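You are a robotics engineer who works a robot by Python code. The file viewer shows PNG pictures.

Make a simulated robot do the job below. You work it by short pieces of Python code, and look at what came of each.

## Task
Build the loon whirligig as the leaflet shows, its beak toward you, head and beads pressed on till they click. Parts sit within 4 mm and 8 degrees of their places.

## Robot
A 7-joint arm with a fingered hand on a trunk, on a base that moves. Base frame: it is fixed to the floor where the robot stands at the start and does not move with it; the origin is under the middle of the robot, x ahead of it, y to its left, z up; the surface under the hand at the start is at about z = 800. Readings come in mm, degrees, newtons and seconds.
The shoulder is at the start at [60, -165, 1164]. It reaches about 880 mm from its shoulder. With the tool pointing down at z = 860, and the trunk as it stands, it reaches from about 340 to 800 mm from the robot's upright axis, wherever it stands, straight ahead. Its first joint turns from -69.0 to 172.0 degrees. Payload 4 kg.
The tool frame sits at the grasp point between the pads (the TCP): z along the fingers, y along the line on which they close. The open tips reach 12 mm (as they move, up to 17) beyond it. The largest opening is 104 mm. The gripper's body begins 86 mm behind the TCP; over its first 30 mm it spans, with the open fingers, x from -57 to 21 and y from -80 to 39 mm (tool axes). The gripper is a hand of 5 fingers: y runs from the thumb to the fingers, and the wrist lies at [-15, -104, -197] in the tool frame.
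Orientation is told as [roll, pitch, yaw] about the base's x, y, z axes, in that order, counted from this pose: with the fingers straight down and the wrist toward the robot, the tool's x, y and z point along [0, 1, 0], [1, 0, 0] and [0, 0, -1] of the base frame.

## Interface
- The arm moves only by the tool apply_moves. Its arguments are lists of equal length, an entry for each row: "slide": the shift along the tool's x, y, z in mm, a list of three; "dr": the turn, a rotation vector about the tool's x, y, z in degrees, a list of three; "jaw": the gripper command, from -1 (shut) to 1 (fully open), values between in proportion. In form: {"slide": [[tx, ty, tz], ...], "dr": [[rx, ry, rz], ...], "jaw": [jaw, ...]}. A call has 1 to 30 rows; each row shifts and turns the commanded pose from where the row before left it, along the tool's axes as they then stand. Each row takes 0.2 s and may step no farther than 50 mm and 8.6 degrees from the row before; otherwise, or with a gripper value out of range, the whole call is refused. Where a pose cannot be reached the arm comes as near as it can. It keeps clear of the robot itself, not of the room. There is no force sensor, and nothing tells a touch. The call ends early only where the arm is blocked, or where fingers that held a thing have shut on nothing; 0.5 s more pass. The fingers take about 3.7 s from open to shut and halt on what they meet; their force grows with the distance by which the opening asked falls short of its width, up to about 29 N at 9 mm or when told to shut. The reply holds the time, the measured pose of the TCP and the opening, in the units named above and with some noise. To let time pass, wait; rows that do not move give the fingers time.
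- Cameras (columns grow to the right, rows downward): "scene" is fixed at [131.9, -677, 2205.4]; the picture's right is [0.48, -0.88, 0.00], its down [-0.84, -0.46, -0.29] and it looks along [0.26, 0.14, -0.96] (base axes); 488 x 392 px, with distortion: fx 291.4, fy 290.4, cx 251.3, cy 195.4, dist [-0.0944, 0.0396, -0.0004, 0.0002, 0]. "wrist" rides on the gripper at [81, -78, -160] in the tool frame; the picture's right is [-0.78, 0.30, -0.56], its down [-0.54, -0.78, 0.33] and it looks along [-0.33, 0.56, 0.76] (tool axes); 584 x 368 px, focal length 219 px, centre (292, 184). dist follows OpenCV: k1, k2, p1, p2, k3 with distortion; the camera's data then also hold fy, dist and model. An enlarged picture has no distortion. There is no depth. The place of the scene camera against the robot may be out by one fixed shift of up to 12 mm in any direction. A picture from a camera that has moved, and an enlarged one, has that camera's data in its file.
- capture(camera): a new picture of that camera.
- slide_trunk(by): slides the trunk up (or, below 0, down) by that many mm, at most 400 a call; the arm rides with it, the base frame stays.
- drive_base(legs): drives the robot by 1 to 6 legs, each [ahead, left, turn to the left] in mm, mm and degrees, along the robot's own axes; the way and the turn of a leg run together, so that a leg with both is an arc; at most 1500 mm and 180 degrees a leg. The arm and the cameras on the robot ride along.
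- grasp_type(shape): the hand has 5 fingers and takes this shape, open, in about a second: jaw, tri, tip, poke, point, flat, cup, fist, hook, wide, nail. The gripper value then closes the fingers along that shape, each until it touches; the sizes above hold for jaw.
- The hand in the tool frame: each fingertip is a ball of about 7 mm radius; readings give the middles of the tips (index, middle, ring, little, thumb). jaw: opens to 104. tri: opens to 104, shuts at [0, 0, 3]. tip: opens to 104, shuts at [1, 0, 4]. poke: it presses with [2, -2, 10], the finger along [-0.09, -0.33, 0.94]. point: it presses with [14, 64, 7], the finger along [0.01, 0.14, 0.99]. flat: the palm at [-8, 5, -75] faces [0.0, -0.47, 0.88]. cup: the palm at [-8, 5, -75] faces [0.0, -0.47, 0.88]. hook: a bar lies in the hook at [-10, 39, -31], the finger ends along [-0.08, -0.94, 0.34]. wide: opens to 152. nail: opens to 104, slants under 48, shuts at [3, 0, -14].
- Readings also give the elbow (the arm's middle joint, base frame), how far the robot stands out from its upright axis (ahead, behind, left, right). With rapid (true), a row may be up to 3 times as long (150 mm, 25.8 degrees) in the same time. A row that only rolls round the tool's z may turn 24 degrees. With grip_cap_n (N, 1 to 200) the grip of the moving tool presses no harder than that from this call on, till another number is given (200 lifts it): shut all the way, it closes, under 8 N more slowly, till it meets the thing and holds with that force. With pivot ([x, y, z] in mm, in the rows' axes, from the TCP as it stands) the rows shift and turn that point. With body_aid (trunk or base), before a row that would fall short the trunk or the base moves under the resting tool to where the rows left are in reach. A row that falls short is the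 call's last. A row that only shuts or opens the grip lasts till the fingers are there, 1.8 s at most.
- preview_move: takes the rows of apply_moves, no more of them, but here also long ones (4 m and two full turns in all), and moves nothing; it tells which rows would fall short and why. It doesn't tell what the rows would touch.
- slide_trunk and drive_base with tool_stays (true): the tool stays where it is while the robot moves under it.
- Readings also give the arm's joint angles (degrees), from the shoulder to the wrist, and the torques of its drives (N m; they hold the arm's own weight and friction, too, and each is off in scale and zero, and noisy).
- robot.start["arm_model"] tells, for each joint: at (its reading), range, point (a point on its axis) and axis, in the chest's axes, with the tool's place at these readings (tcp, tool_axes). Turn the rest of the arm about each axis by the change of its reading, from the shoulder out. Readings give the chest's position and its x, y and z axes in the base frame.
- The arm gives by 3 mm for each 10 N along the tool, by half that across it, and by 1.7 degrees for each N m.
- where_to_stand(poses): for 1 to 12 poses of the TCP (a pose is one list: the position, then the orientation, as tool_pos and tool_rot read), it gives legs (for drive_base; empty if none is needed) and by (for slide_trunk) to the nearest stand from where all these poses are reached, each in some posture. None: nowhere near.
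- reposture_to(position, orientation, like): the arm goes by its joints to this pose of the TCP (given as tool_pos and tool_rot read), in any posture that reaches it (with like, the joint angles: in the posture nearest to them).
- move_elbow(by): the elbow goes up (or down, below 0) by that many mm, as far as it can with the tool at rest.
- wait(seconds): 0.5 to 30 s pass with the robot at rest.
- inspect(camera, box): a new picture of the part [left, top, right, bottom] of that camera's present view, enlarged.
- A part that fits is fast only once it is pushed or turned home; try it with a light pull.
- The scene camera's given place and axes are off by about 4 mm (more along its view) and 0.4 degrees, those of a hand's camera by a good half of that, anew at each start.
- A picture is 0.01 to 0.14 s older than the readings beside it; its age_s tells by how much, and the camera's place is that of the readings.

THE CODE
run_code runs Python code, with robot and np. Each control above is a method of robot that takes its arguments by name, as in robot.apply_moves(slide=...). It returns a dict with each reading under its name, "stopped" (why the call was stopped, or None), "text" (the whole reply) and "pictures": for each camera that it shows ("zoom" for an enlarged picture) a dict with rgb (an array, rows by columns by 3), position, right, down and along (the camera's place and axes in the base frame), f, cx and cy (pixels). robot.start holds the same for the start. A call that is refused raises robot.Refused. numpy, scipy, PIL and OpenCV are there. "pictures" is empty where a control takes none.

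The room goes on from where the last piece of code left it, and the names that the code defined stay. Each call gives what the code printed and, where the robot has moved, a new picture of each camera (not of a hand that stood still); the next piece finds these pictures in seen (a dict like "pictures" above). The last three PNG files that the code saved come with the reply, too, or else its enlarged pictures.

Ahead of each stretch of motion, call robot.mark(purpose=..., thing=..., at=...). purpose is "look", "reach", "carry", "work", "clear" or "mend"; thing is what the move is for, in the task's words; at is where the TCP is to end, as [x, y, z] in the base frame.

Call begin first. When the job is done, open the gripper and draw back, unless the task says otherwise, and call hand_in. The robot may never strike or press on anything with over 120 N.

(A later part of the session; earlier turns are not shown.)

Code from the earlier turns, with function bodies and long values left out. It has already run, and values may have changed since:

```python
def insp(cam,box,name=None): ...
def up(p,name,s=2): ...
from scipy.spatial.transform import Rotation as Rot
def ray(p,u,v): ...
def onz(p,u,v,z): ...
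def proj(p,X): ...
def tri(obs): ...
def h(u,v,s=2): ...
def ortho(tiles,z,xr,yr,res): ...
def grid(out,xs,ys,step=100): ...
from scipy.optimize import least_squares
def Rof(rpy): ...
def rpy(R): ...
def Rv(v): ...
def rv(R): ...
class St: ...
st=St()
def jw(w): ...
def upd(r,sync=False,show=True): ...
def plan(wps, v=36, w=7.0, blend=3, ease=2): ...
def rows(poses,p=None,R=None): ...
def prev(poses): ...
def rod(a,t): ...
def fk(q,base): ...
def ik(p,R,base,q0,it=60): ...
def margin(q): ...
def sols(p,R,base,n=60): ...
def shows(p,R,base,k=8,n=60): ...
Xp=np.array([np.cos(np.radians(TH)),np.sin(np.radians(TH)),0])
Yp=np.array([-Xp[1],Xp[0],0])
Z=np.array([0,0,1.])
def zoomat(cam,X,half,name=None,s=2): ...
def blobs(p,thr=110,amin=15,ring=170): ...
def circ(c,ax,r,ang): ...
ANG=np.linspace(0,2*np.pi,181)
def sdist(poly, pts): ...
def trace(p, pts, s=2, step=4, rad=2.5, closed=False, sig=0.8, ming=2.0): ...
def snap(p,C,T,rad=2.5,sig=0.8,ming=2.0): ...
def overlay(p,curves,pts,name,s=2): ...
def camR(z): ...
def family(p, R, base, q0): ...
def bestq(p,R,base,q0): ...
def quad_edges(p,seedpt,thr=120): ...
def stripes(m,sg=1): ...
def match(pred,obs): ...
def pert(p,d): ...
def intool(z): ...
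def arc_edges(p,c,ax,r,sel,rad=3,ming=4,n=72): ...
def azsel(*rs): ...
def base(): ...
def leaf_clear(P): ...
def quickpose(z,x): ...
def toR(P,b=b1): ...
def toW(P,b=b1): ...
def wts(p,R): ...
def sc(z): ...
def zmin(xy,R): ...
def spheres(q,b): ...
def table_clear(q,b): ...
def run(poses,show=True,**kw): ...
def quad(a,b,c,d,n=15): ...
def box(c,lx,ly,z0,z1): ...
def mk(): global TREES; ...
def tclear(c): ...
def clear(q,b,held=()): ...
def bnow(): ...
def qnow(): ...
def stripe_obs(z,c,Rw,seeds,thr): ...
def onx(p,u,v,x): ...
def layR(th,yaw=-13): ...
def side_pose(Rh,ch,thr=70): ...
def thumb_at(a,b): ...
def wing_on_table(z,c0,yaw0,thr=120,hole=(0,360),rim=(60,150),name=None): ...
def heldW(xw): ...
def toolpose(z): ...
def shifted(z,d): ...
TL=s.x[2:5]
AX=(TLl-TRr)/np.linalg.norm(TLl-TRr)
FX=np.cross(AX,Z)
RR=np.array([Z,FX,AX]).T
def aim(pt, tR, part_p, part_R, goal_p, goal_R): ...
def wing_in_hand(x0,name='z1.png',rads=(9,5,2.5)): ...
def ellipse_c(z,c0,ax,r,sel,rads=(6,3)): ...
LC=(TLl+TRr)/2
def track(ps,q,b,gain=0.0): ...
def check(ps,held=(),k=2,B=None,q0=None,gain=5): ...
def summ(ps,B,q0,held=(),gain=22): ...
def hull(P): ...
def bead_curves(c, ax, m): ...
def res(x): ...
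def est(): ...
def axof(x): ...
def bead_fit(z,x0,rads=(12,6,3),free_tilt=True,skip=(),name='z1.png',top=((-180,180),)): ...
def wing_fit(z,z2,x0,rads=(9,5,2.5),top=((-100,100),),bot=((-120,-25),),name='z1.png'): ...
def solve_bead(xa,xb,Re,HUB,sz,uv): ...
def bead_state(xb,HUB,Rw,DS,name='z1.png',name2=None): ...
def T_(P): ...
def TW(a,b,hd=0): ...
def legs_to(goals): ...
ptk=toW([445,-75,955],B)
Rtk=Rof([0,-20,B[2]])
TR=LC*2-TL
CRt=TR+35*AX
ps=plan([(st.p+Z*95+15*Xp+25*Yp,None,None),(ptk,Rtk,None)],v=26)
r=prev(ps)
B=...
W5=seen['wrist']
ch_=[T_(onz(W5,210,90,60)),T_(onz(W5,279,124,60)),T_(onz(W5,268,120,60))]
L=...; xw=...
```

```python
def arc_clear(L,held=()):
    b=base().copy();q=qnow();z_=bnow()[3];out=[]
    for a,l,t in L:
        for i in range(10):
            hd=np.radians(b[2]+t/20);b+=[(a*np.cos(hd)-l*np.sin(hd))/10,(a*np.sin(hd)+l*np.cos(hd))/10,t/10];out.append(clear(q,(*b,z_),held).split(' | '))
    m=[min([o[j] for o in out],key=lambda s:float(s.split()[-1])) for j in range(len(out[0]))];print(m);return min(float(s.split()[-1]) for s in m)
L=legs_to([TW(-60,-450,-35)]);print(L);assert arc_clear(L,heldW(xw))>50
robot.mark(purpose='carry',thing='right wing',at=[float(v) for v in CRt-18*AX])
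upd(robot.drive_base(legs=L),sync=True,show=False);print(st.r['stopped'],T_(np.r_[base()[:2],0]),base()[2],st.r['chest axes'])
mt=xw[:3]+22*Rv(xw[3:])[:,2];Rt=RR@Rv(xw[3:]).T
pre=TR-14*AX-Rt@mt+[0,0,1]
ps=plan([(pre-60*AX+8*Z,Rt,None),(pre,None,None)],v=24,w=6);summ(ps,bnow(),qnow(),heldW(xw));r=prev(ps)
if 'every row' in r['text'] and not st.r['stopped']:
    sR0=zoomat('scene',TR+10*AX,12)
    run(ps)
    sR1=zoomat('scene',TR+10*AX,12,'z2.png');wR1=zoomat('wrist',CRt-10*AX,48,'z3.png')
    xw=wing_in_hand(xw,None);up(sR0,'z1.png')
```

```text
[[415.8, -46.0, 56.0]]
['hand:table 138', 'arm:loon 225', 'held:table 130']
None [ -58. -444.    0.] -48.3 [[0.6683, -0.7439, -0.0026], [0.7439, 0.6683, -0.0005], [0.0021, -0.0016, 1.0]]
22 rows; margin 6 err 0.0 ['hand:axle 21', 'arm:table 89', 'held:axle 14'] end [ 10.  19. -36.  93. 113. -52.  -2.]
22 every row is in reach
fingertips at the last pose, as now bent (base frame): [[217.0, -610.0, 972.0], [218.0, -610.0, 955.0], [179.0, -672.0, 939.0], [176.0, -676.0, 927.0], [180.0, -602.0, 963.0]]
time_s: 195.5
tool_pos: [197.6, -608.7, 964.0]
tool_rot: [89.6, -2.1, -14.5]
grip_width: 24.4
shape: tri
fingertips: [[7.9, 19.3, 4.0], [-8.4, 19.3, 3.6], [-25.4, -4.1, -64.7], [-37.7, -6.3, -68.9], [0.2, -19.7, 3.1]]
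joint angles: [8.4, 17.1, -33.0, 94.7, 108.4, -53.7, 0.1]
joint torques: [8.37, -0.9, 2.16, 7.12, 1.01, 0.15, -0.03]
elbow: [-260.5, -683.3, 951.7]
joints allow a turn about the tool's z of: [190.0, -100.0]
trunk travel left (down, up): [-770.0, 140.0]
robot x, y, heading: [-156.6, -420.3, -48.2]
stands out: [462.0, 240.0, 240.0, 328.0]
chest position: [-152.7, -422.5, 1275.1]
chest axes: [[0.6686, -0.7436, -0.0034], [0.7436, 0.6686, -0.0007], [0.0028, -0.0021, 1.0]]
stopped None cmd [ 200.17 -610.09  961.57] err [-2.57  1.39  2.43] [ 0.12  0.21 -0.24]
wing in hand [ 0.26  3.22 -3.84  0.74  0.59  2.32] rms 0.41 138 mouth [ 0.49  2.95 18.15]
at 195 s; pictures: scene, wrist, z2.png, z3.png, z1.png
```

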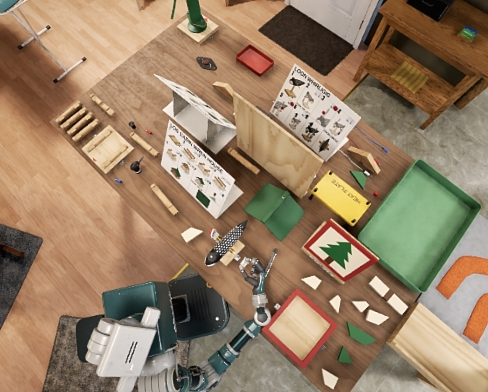

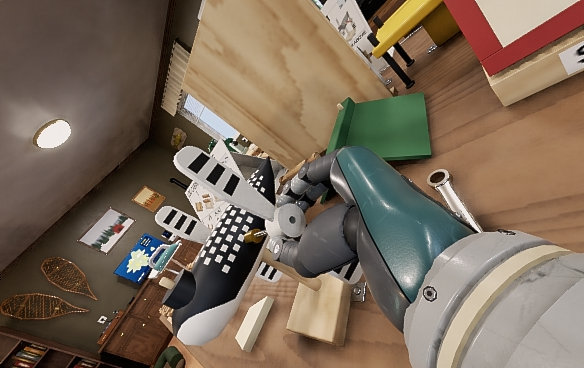

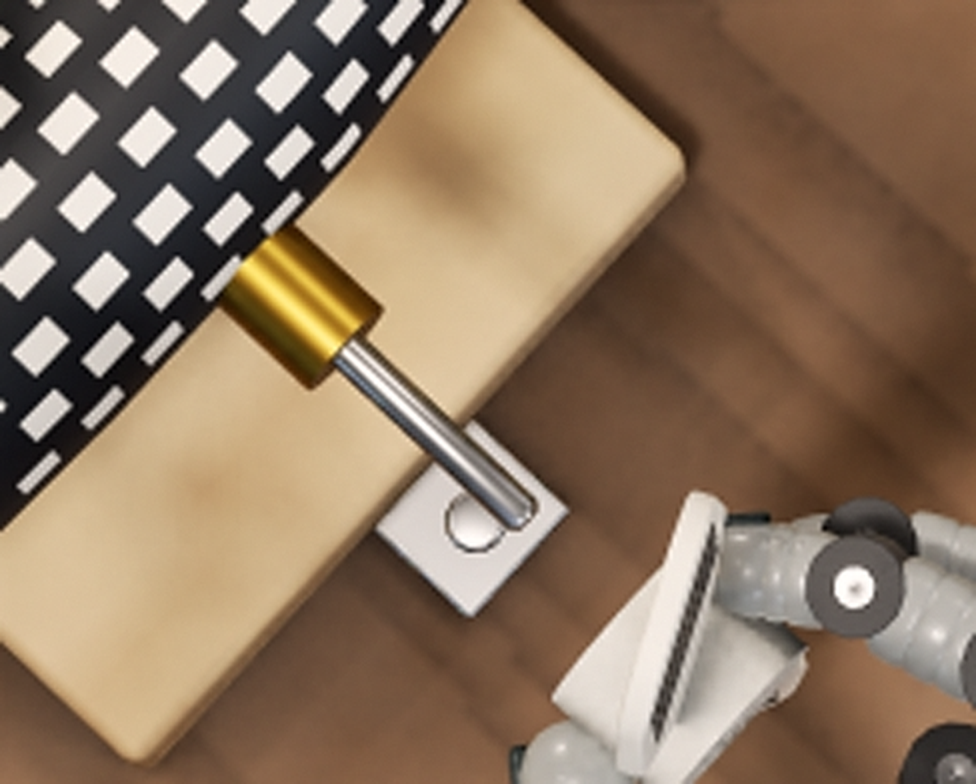

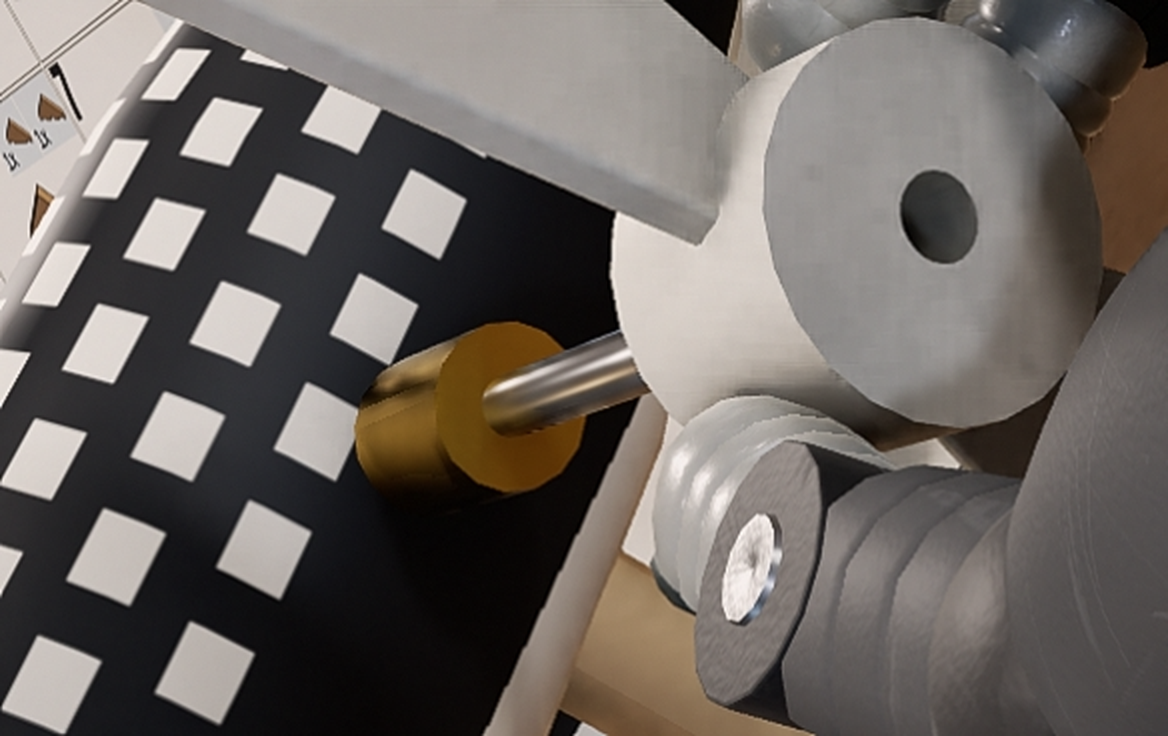

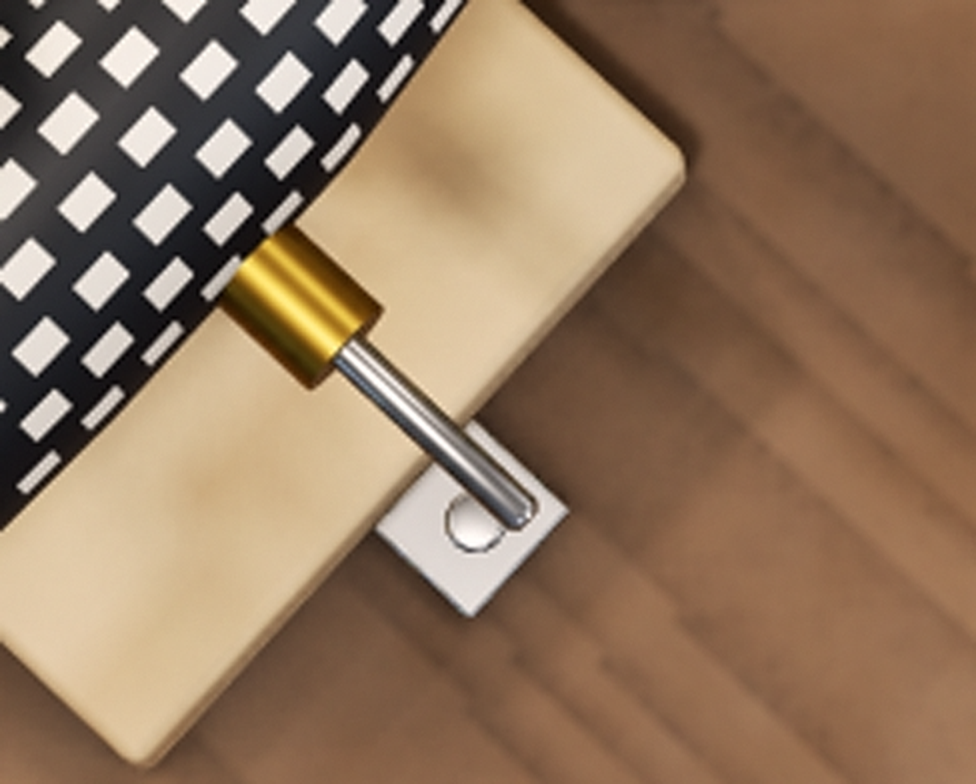

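```python
TR=onz(sc(sR1),*h(526,519),961.0);CRt=onz(sc(sR1),*h(349,347),961.0);print(TR,CRt,(CRt-TR)@np.array([FX,AX]).T)
sR2=sc(zoomat('scene',TR-18*AX,11))
pe,Re=est();mt=xw[:3]+22*Rv(xw[3:])[:,2]
w=intool(wR1);o,d=ray(w,*h(511,408));cc,e=ellipse_c(w,o+d*(70-o[2])/d[2],Re.T@AX,7.9,azsel((170,470)),rads=(4,2));print(cc,e,(proj(w,cc[:3])+.5)*2)
o,d=ray(w,*proj(w,cc[:3]))
def pt_of(zc): return CRt-Re@(o+d*(zc-o[2])/d[2])
print('tool by camera',pe,[pt_of(k)-pe for k in (68,69,70,71)])
pt=pt_of(69.5);axw=Re@Rv(xw[3:])[:,2]
overlay(sR2,[circ(pt+Re@mt,axw,15,ANG),circ(pt+Re@xw[:3],axw,15,ANG),circ(TR,AX,2.4,ANG)],[],'z1.png',3);up(sR2,'z2.png',3)
off=pt+Re@mt-TR;print(off@FX,off@AX,off[2])
```

```text
[ 210.42 -579.62  961.  ] [ 219.38 -545.29  961.  ] [ 0.61 35.48]
[-1.82  1.63 69.97  7.83] 0.2172099964264605 [511.41 405.76]
tool by camera [ 197.97 -609.53  963.97] [array([ 3.45, -1.34, -1.45]), array([ 2.85, -2.22, -1.09]), array([ 2.24, -3.09, -0.74]), array([ 1.64, -3.97, -0.38])]
1.246568356644037 -15.868428003275831 2.5324871571157246
at 195 s; pictures: z1.png, z2.png
```

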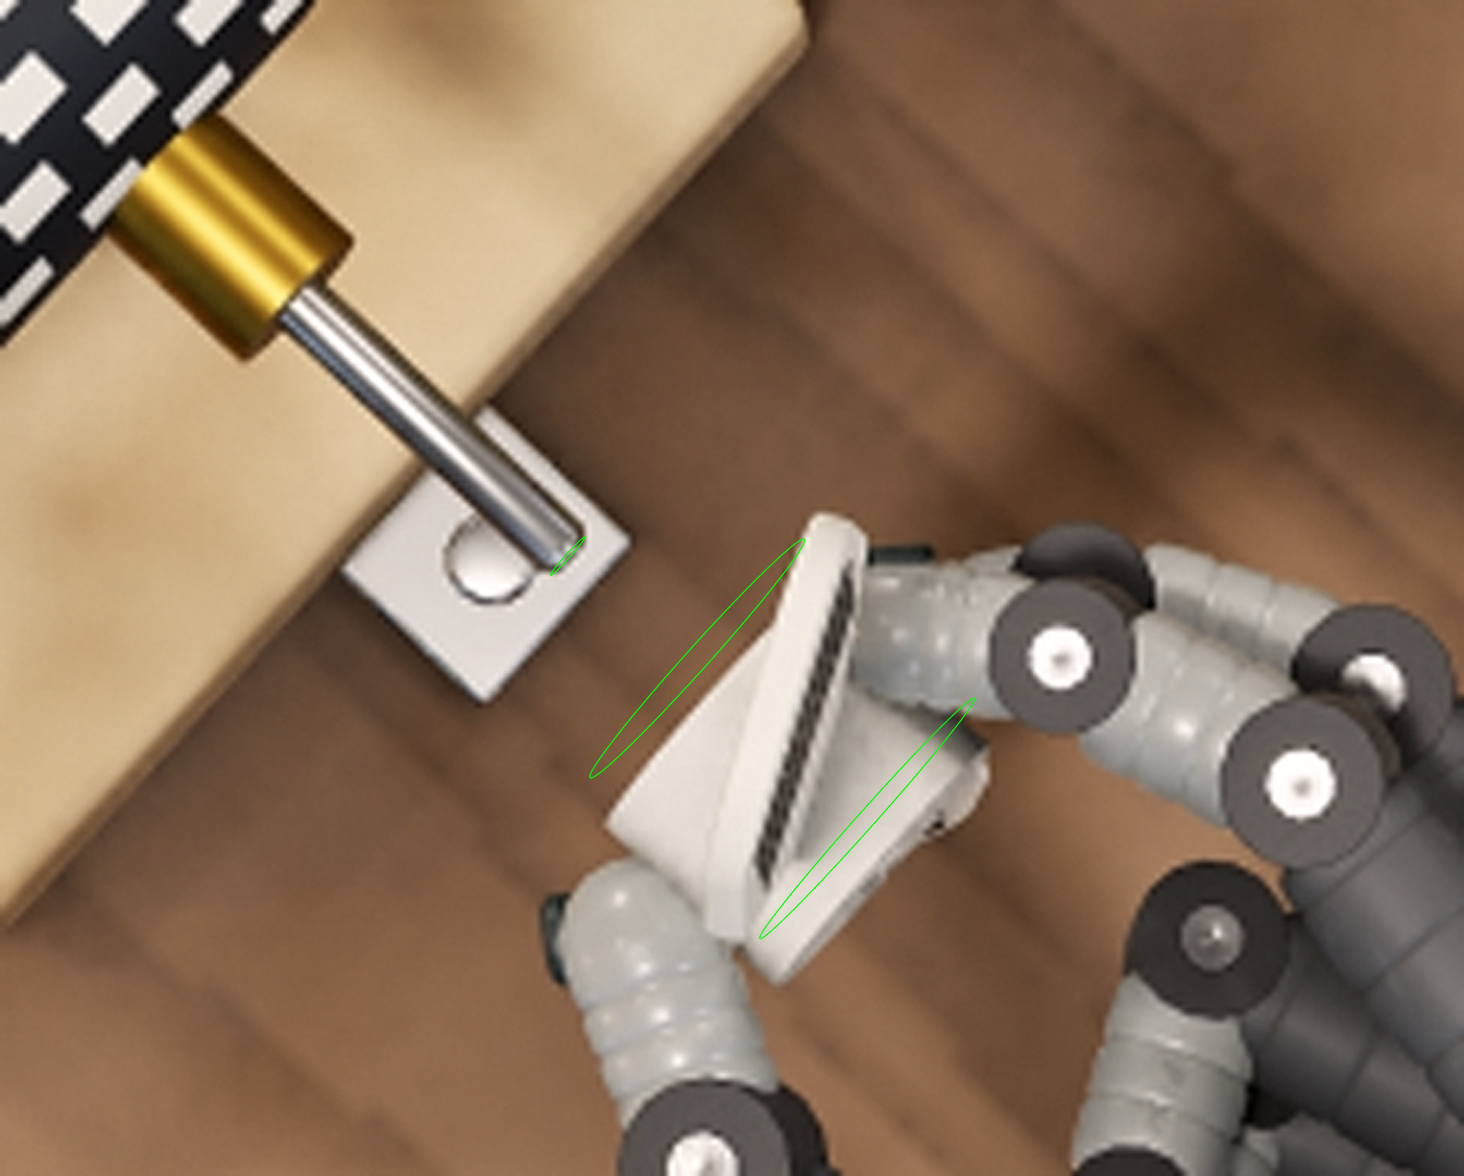

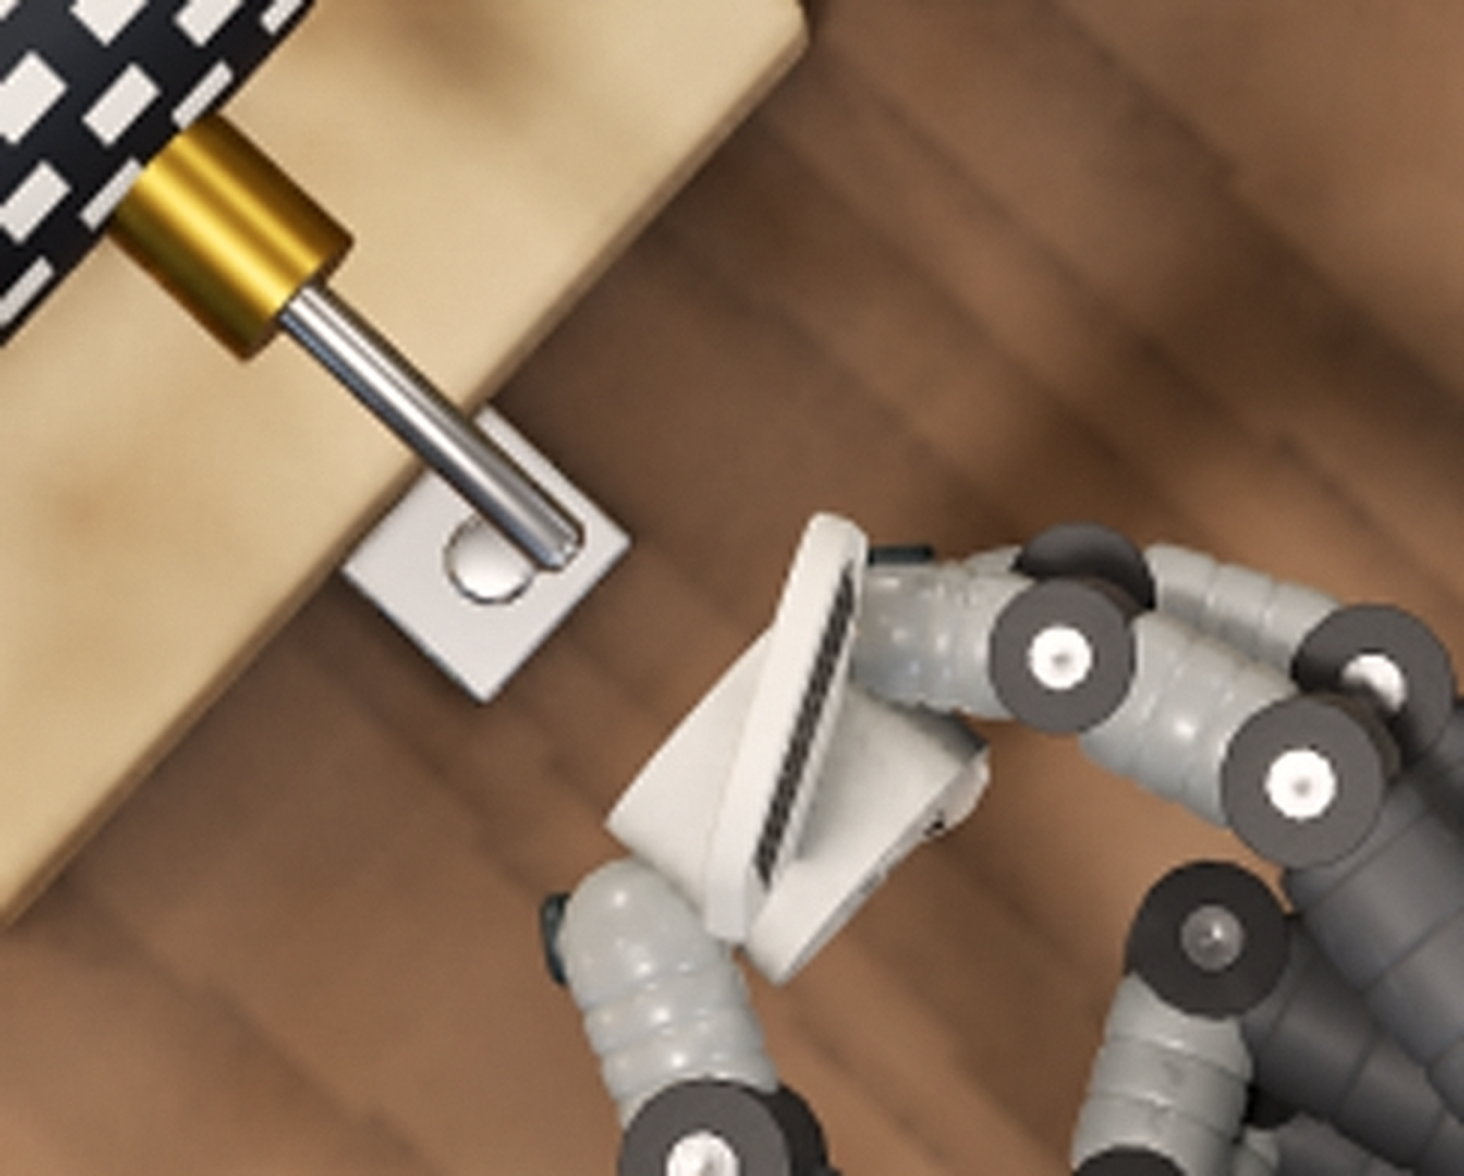

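```python
TR=onz(sR2,*h(568,555,3),961.0);CRt=onz(sR2,*h(299,300,3),961.0);print(TR,CRt,(CRt-TR)@np.array([FX,AX]).T)
def solve_R(w,uvc,sz,corn,Re,xw):
    mt=xw[:3]+22*Rv(xw[3:])[:,2];yw=np.cross(Re@Rv(xw[3:])[:,2],Z);yw/=np.linalg.norm(yw)
    def res(p):
        P=np.array([p+Re@mt-15*yw,p+Re@xw[:3]-15*yw,p+Re@xw[:3]+15*yw])
        return np.r_[(proj(w,Re.T@(CRt-p))-uvc)/.5,(proj(sz,P)-corn).ravel()/.7]
    s=least_squares(res,st.mp);pt=s.x;off=pt+Re@mt-TR
    print(s.fun,'\nmouth - tip: fwd, in, up',np.round([off@FX,off@AX,off[2]],2),'axis err',rv(Re@Rv(xw[3:])@RR.T))
    return pt,mt
pt,mt=solve_R(w,proj(w,cc[:3]),sR2,np.array([h(608,825,3),h(778,985,3),h(990,746,3)]),Re,xw)
pn,Rn=aim(pt,Re,mt,Rv(xw[3:]),TR-5*AX,RR)
robot.mark(purpose='carry',thing='right wing',at=[float(v) for v in pn+40*AX])
run(plan([(pn-7*AX,Rn,None),(pn,None,None)],v=4,blend=1,ease=1),show=False);print(st.mp-st.p)
pe,Re=est();xw=wing_in_hand(xw,None)
sR3=sc(zoomat('scene',TR-18*AX,11,'z1.png',3));wR2=zoomat('wrist',CRt-10*AX,48,'z2.png')
```

```text
[ 210.45 -579.62  961.  ] [ 219.   -545.13  961.  ] [ 0.18 35.53]
[ 0.14 -0.27 -0.4  -0.33 -0.23  0.31  1.21 -0.29] 
mouth - tip: fwd, in, up [ -0.89 -20.22   4.11] axis err [ 0.24  0.13 -0.1 ]
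[-2.86  0.23  1.39]
wing in hand [ 0.27  3.23 -3.81  0.74  0.58  2.33] rms 0.53 138 mouth [ 0.5   2.95 18.18]
at 197 s; pictures: scene, wrist, z1.png, z2.png
```

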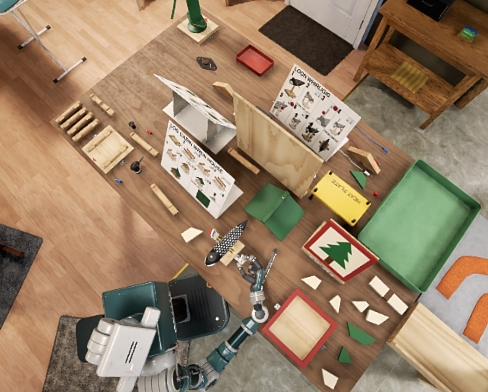

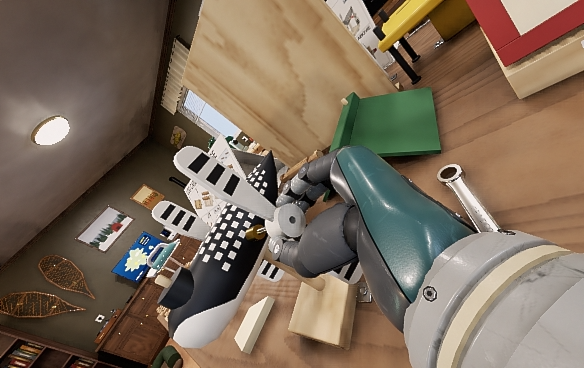

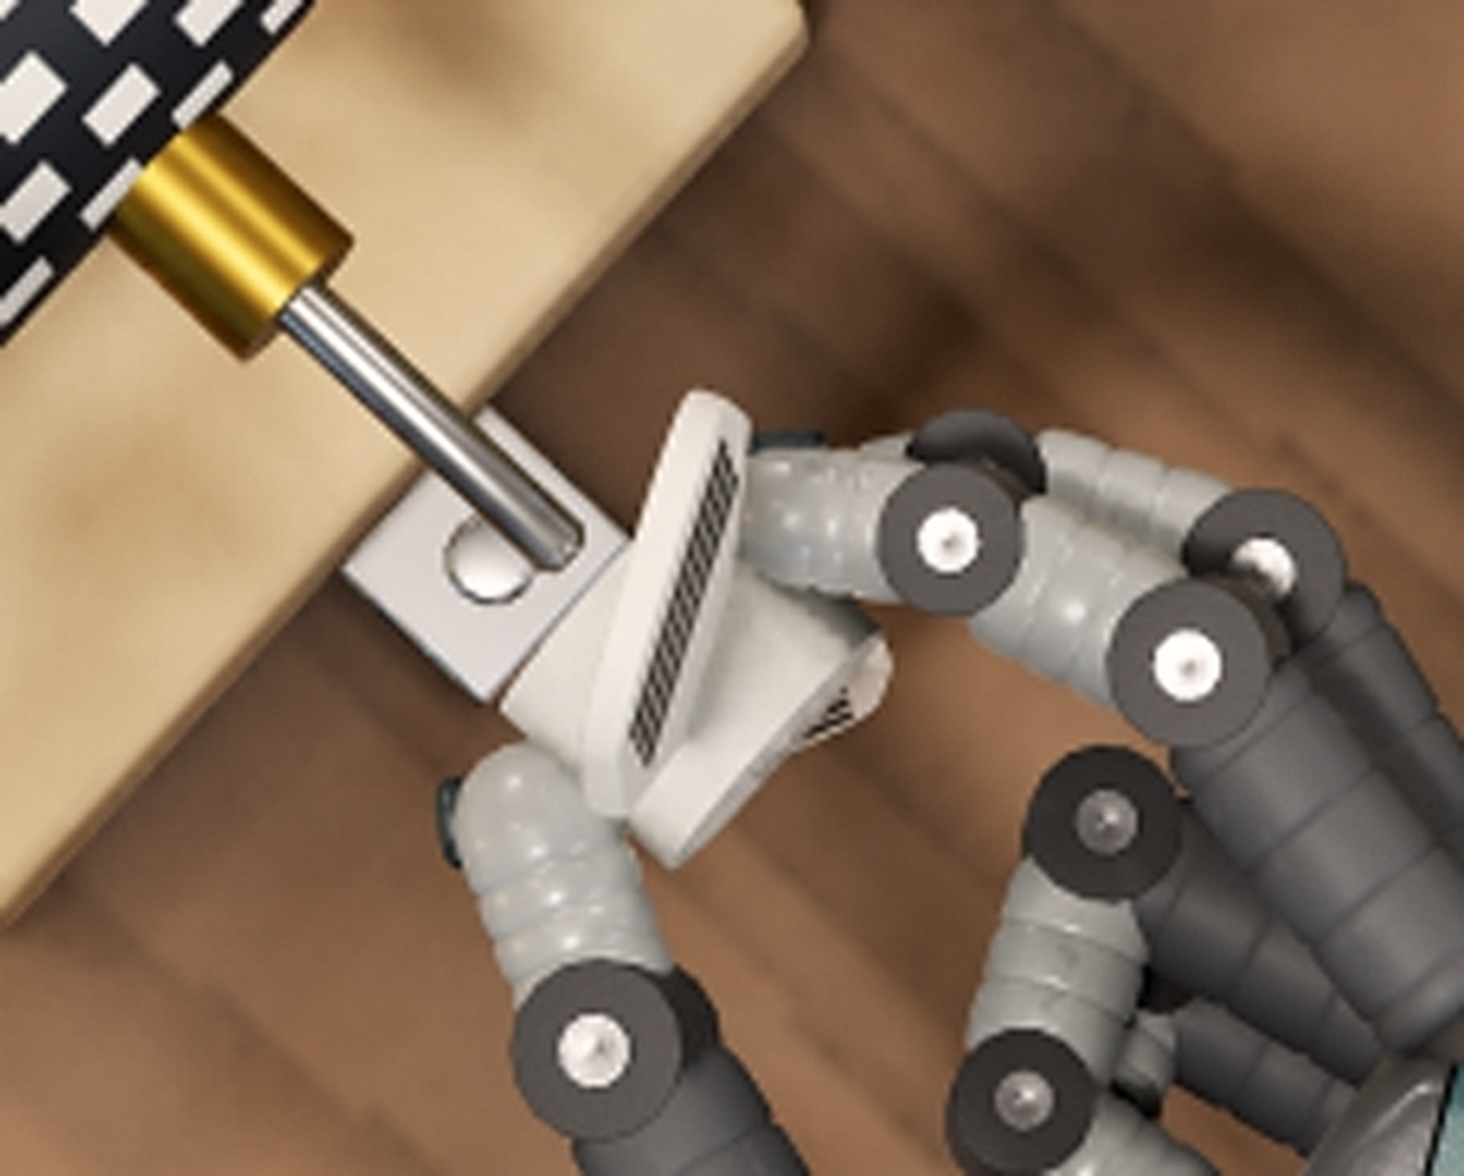

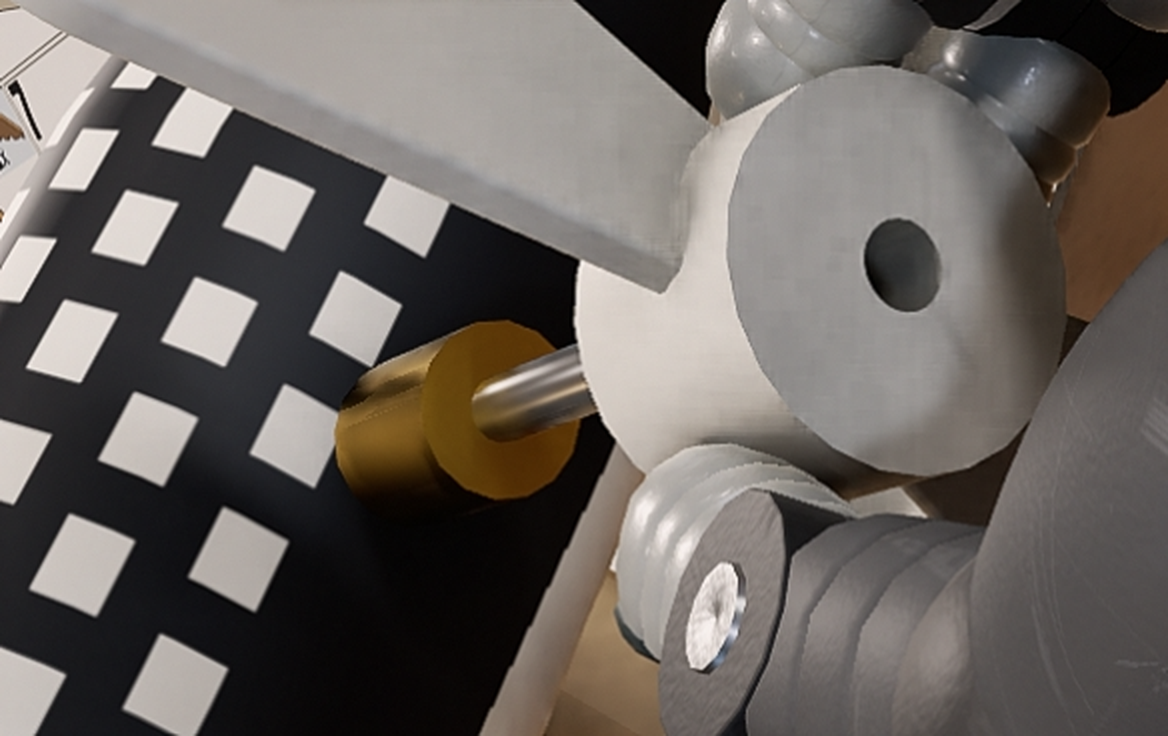

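```python
w=intool(wR2);o,d=ray(w,*h(500,410));cc,e=ellipse_c(w,o+d*(59-o[2])/d[2],Re.T@AX,7.9,azsel((170,470)),rads=(4,2));print(cc,e)
pt,mt=solve_R(w,proj(w,cc[:3]),sR3,np.array([h(499,708,3),h(671,869,3),h(884,631,3)]),Re,xw)
DSR=pt-pe;print(DSR)
off=pt+Re@mt-TR;lat=off-AX*(off@AX)
if np.linalg.norm(lat)<1.3:
    p=st.p-off+10*AX
    robot.mark(purpose='carry',thing='right wing',at=[float(v) for v in p+25*AX])
    run(plan([(st.p-lat+2*AX,None,None),(p,None,None)],v=3,blend=1,ease=1),show=False);print(st.mp-st.p,st.r['stopped'],st.r['joint torques'])
    x2=wing_in_hand(xw,None);pe2,_=est();print('advance',(pe2-pe)@AX)
    if np.abs(x2-xw)[:3].max()<1.2 and (pe2-pe)@AX>13:
        run(plan([(p+25.8*AX,None,None)],v=4,blend=1,ease=1));xw=wing_in_hand(x2)
    zoomat('scene',TR+15*AX,11,'z2.png',3)
```

```text
[ 1.52  2.59 58.92  7.97] 0.2331856826472769
[-0.25  0.41  0.45  0.67 -0.96  0.   -0.48 -0.21] 
mouth - tip: fwd, in, up [ 0.14 -5.04 -0.48] axis err [-0.33 -0.14 -0.03]
[-0.66 -6.33  1.2 ]
[-2.67  0.18 -0.09] None [8.1, -1.62, 2.26, 6.5, 1.05, 0.02, -0.1]
wing in hand [ 0.31  3.17 -3.91  0.78  0.97  2.71] rms 0.41 137 mouth [ 0.69  2.88 18.09]
advance 14.667799764164066
time_s: 200.5
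tool_pos: [213.1, -555.8, 958.8]
tool_rot: [89.1, -2.4, -14.5]
grip_width: 24.1
shape: tri
fingertips: [[7.9, 19.3, 4.0], [-8.4, 19.3, 3.6], [-25.4, -4.1, -64.7], [-37.7, -6.3, -68.9], [0.2, -19.7, 3.1]]
joint angles: [6.6, 14.1, -38.2, 96.6, 103.6, -47.9, 0.6]
joint torques: [6.85, -2.45, 1.2, 7.46, 0.89, 0.0, -0.05]
elbow: [-259.0, -662.5, 947.0]
joints allow a turn about the tool's z of: [190.0, -140.0]
trunk travel left (down, up): [-770.0, 140.0]
robot x, y, heading: [-156.6, -420.3, -48.2]
stands out: [432.0, 240.0, 240.0, 307.0]
chest position: [-152.6, -422.3, 1275.2]
chest axes: [[0.6685, -0.7437, -0.0033], [0.7437, 0.6685, -0.0008], [0.0028, -0.0019, 1.0]]
stopped None cmd [ 214.15 -555.8   957.99] err [-1.05  0.    0.81] [-0.2   0.18 -0.37]
wing in hand [ 0.07  3.01 -4.02  0.68  0.96  2.54] rms 0.99 128 mouth [ 0.45  2.76 17.98]
at 200 s; pictures: scene, wrist, z1.png, z2.png
```

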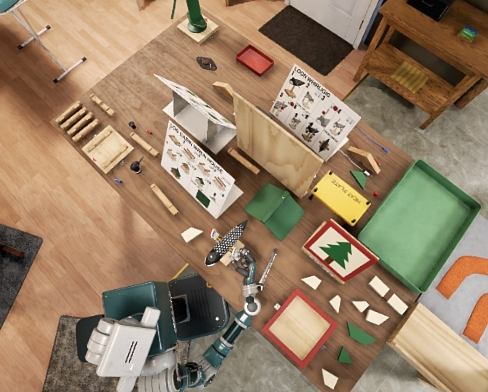

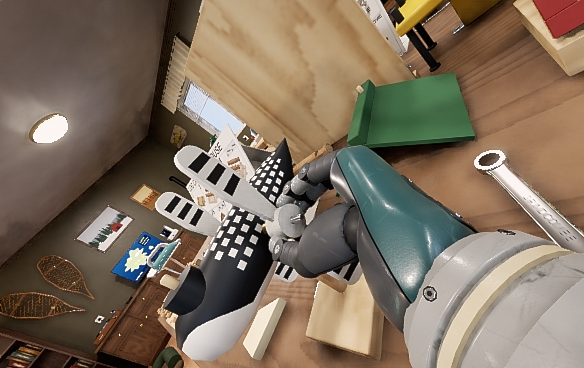

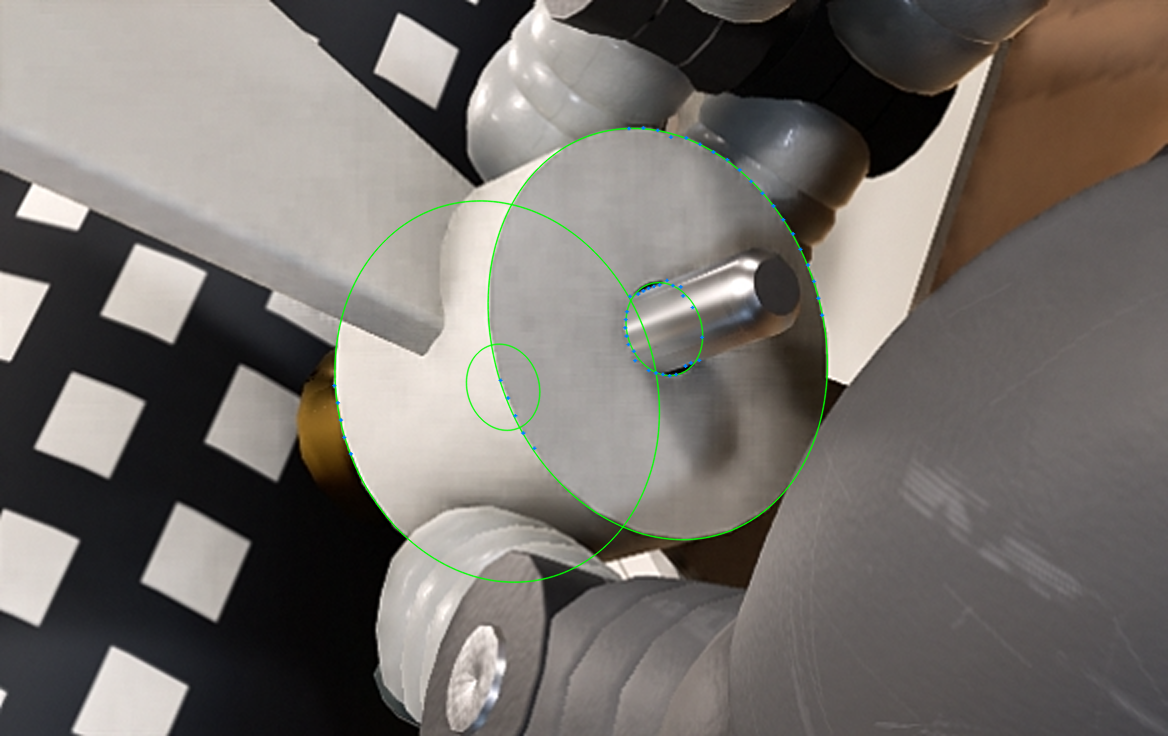

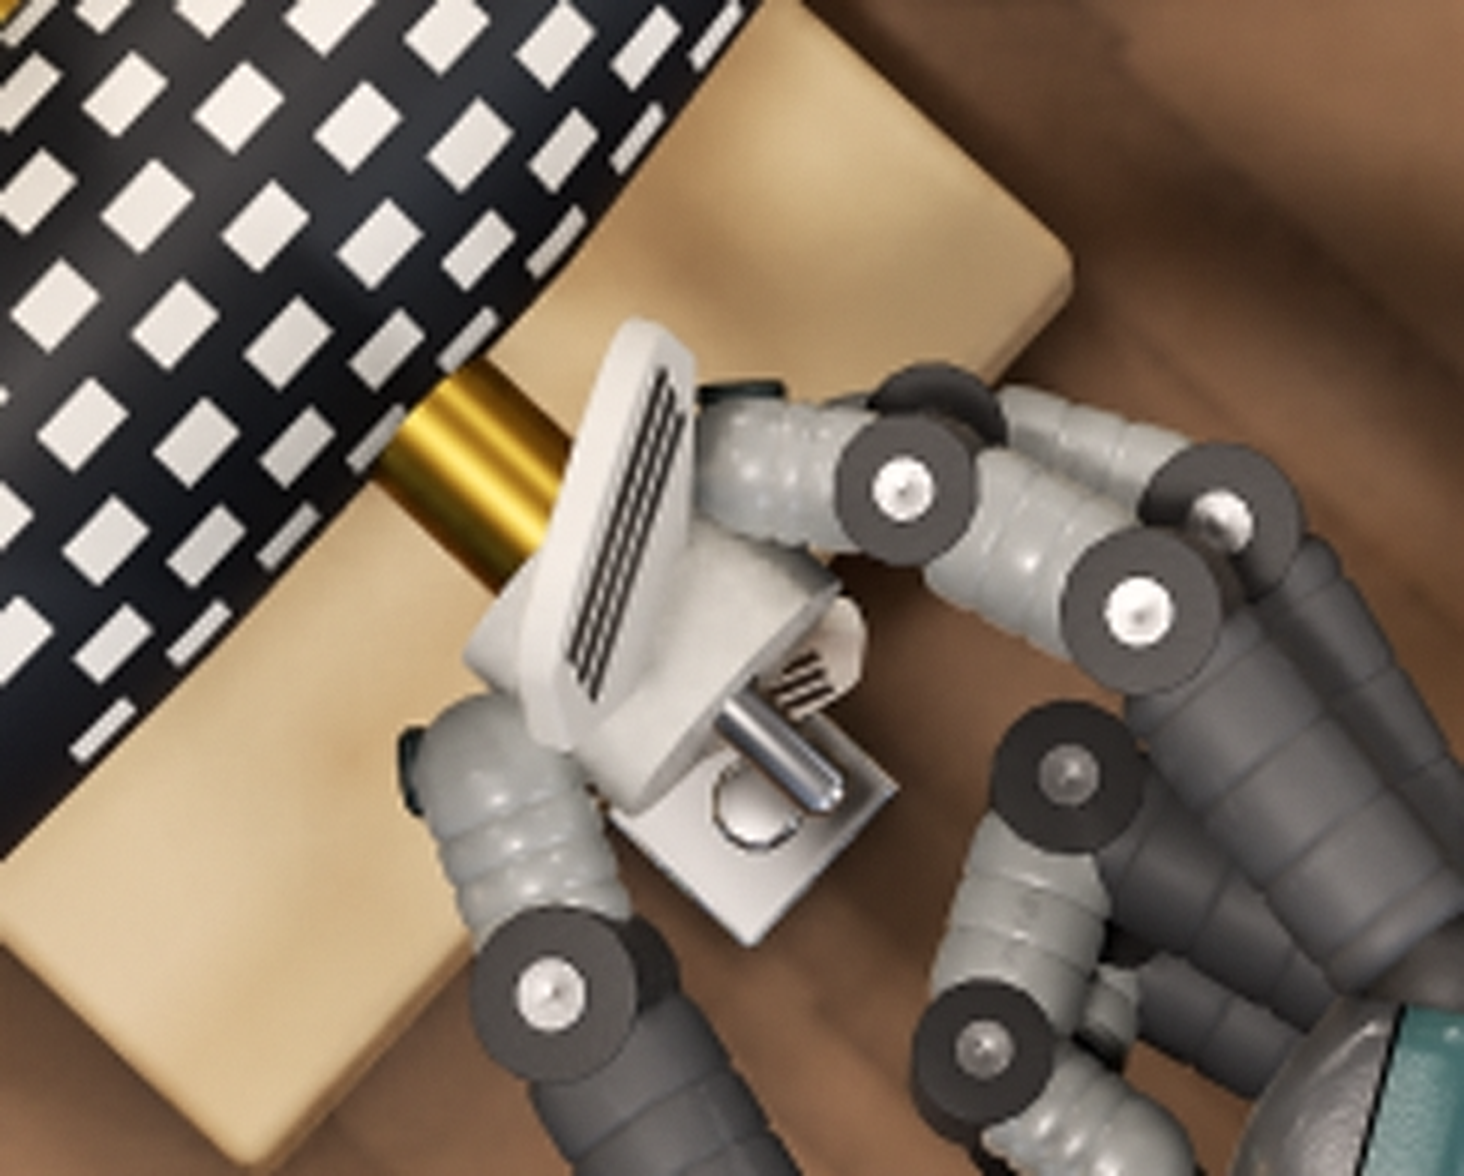

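```python
tgt=st.p-AX*60
robot.mark(purpose='clear',thing='right wing',at=[float(x) for x in tgt])
ps=[(st.p.copy(),st.R.copy(),jw(30)),(st.p.copy(),st.R.copy(),jw(46))]
j0=st.j;st.j=jw(46);ps+=plan([(tgt,None,None)],v=16);st.j=j0
summ(ps,bnow(),qnow())
run(ps)
z=robot.capture(camera='wrist')['pictures']['wrist'];up(z,'a.png',2)
zs=zoomat('scene',LC,45,'b.png',2)
```

```text
8 rows; margin 37 err 0.0 ['hand:axle -14', 'arm:table 84'] end [ 10.  18. -34.  93. 112. -54.  -3.]
time_s: 203.4
tool_pos: [196.5, -614.7, 959.1]
tool_rot: [89.1, -2.4, -14.4]
grip_width: 45.8
shape: tri
fingertips: [[9.7, 29.2, 4.7], [-8.7, 30.6, 4.1], [-24.7, -7.1, -54.9], [-36.2, -7.9, -62.0], [0.1, -32.0, 3.5]]
joint angles: [8.9, 17.4, -33.0, 93.6, 109.3, -54.1, -1.3]
joint torques: [7.88, 0.13, 2.83, 7.01, 1.08, 0.0, -0.09]
elbow: [-263.4, -685.4, 953.9]
joints allow a turn about the tool's z of: [180.0, -100.0]
trunk travel left (down, up): [-770.0, 140.0]
robot x, y, heading: [-156.6, -420.3, -48.2]
stands out: [466.0, 240.0, 240.0, 330.0]
chest position: [-152.6, -422.6, 1275.2]
chest axes: [[0.6686, -0.7436, -0.0035], [0.7436, 0.6686, -0.0007], [0.0028, -0.0021, 1.0]]
stopped None cmd [ 200.   -614.11  957.99] err [-3.5  -0.59  1.11] [-0.2   0.18 -0.27]
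at 203 s; pictures: scene, wrist, a.png, b.png
```

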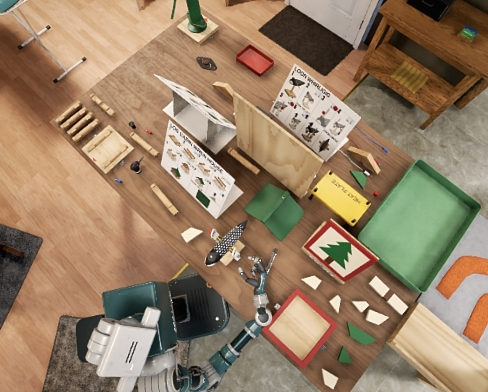

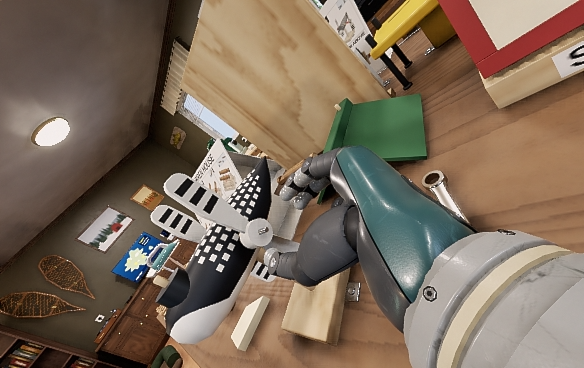

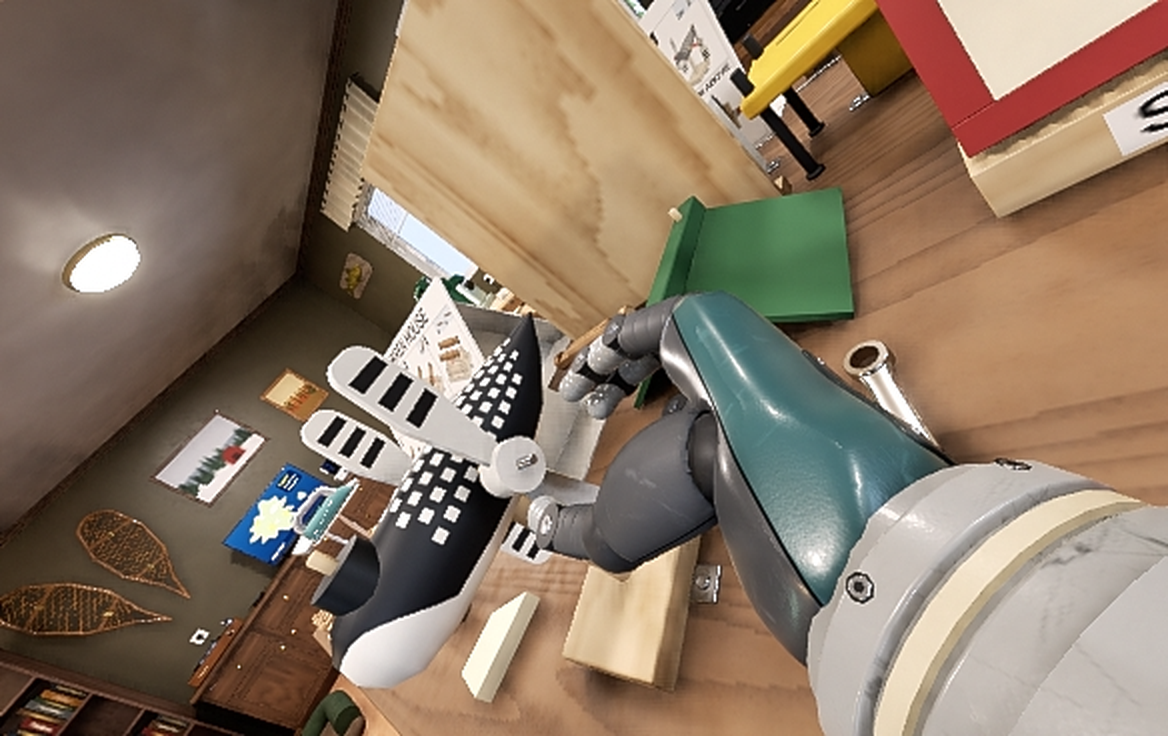

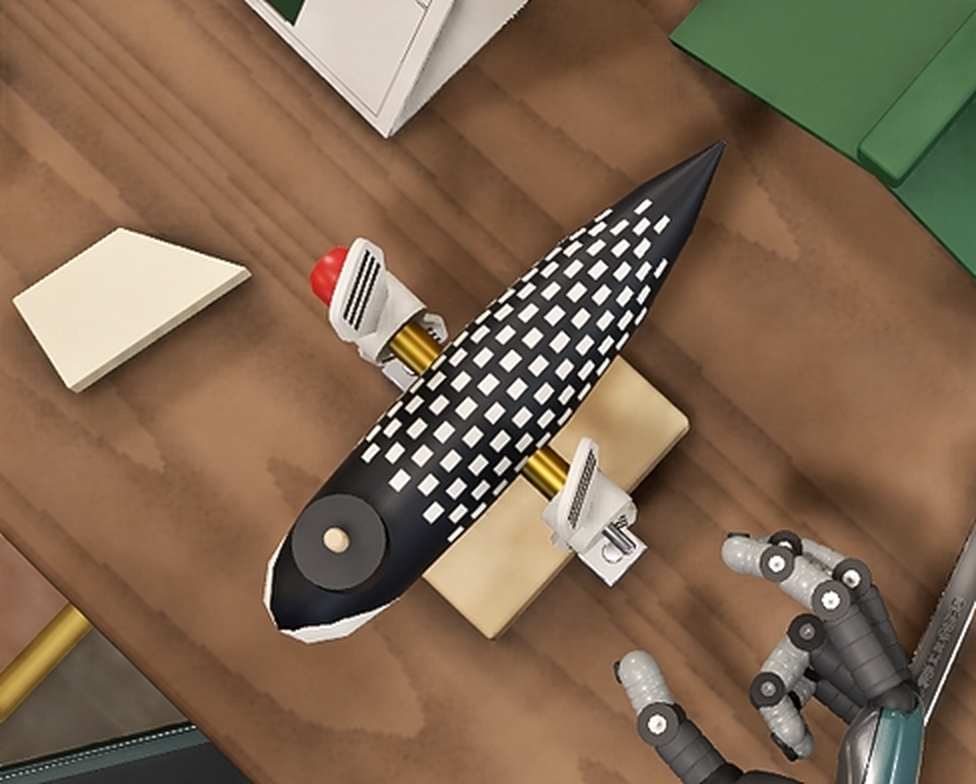

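```python
NK=np.array([157,-482,1010.])
wN1=zoomat('wrist',NK,45,'a.png',2);wN1['est']=est()
sN=zoomat('scene',NK+[-10,-2,0],41,None,2)
wRh=zoomat('wrist',TR,42,'b.png',2);wRh['est']=est()
sB=zoomat('scene',np.array([825,-1022,810.]),41,'c.png',2)
```

```text
at 203 s; pictures: a.png, b.png, c.png
```

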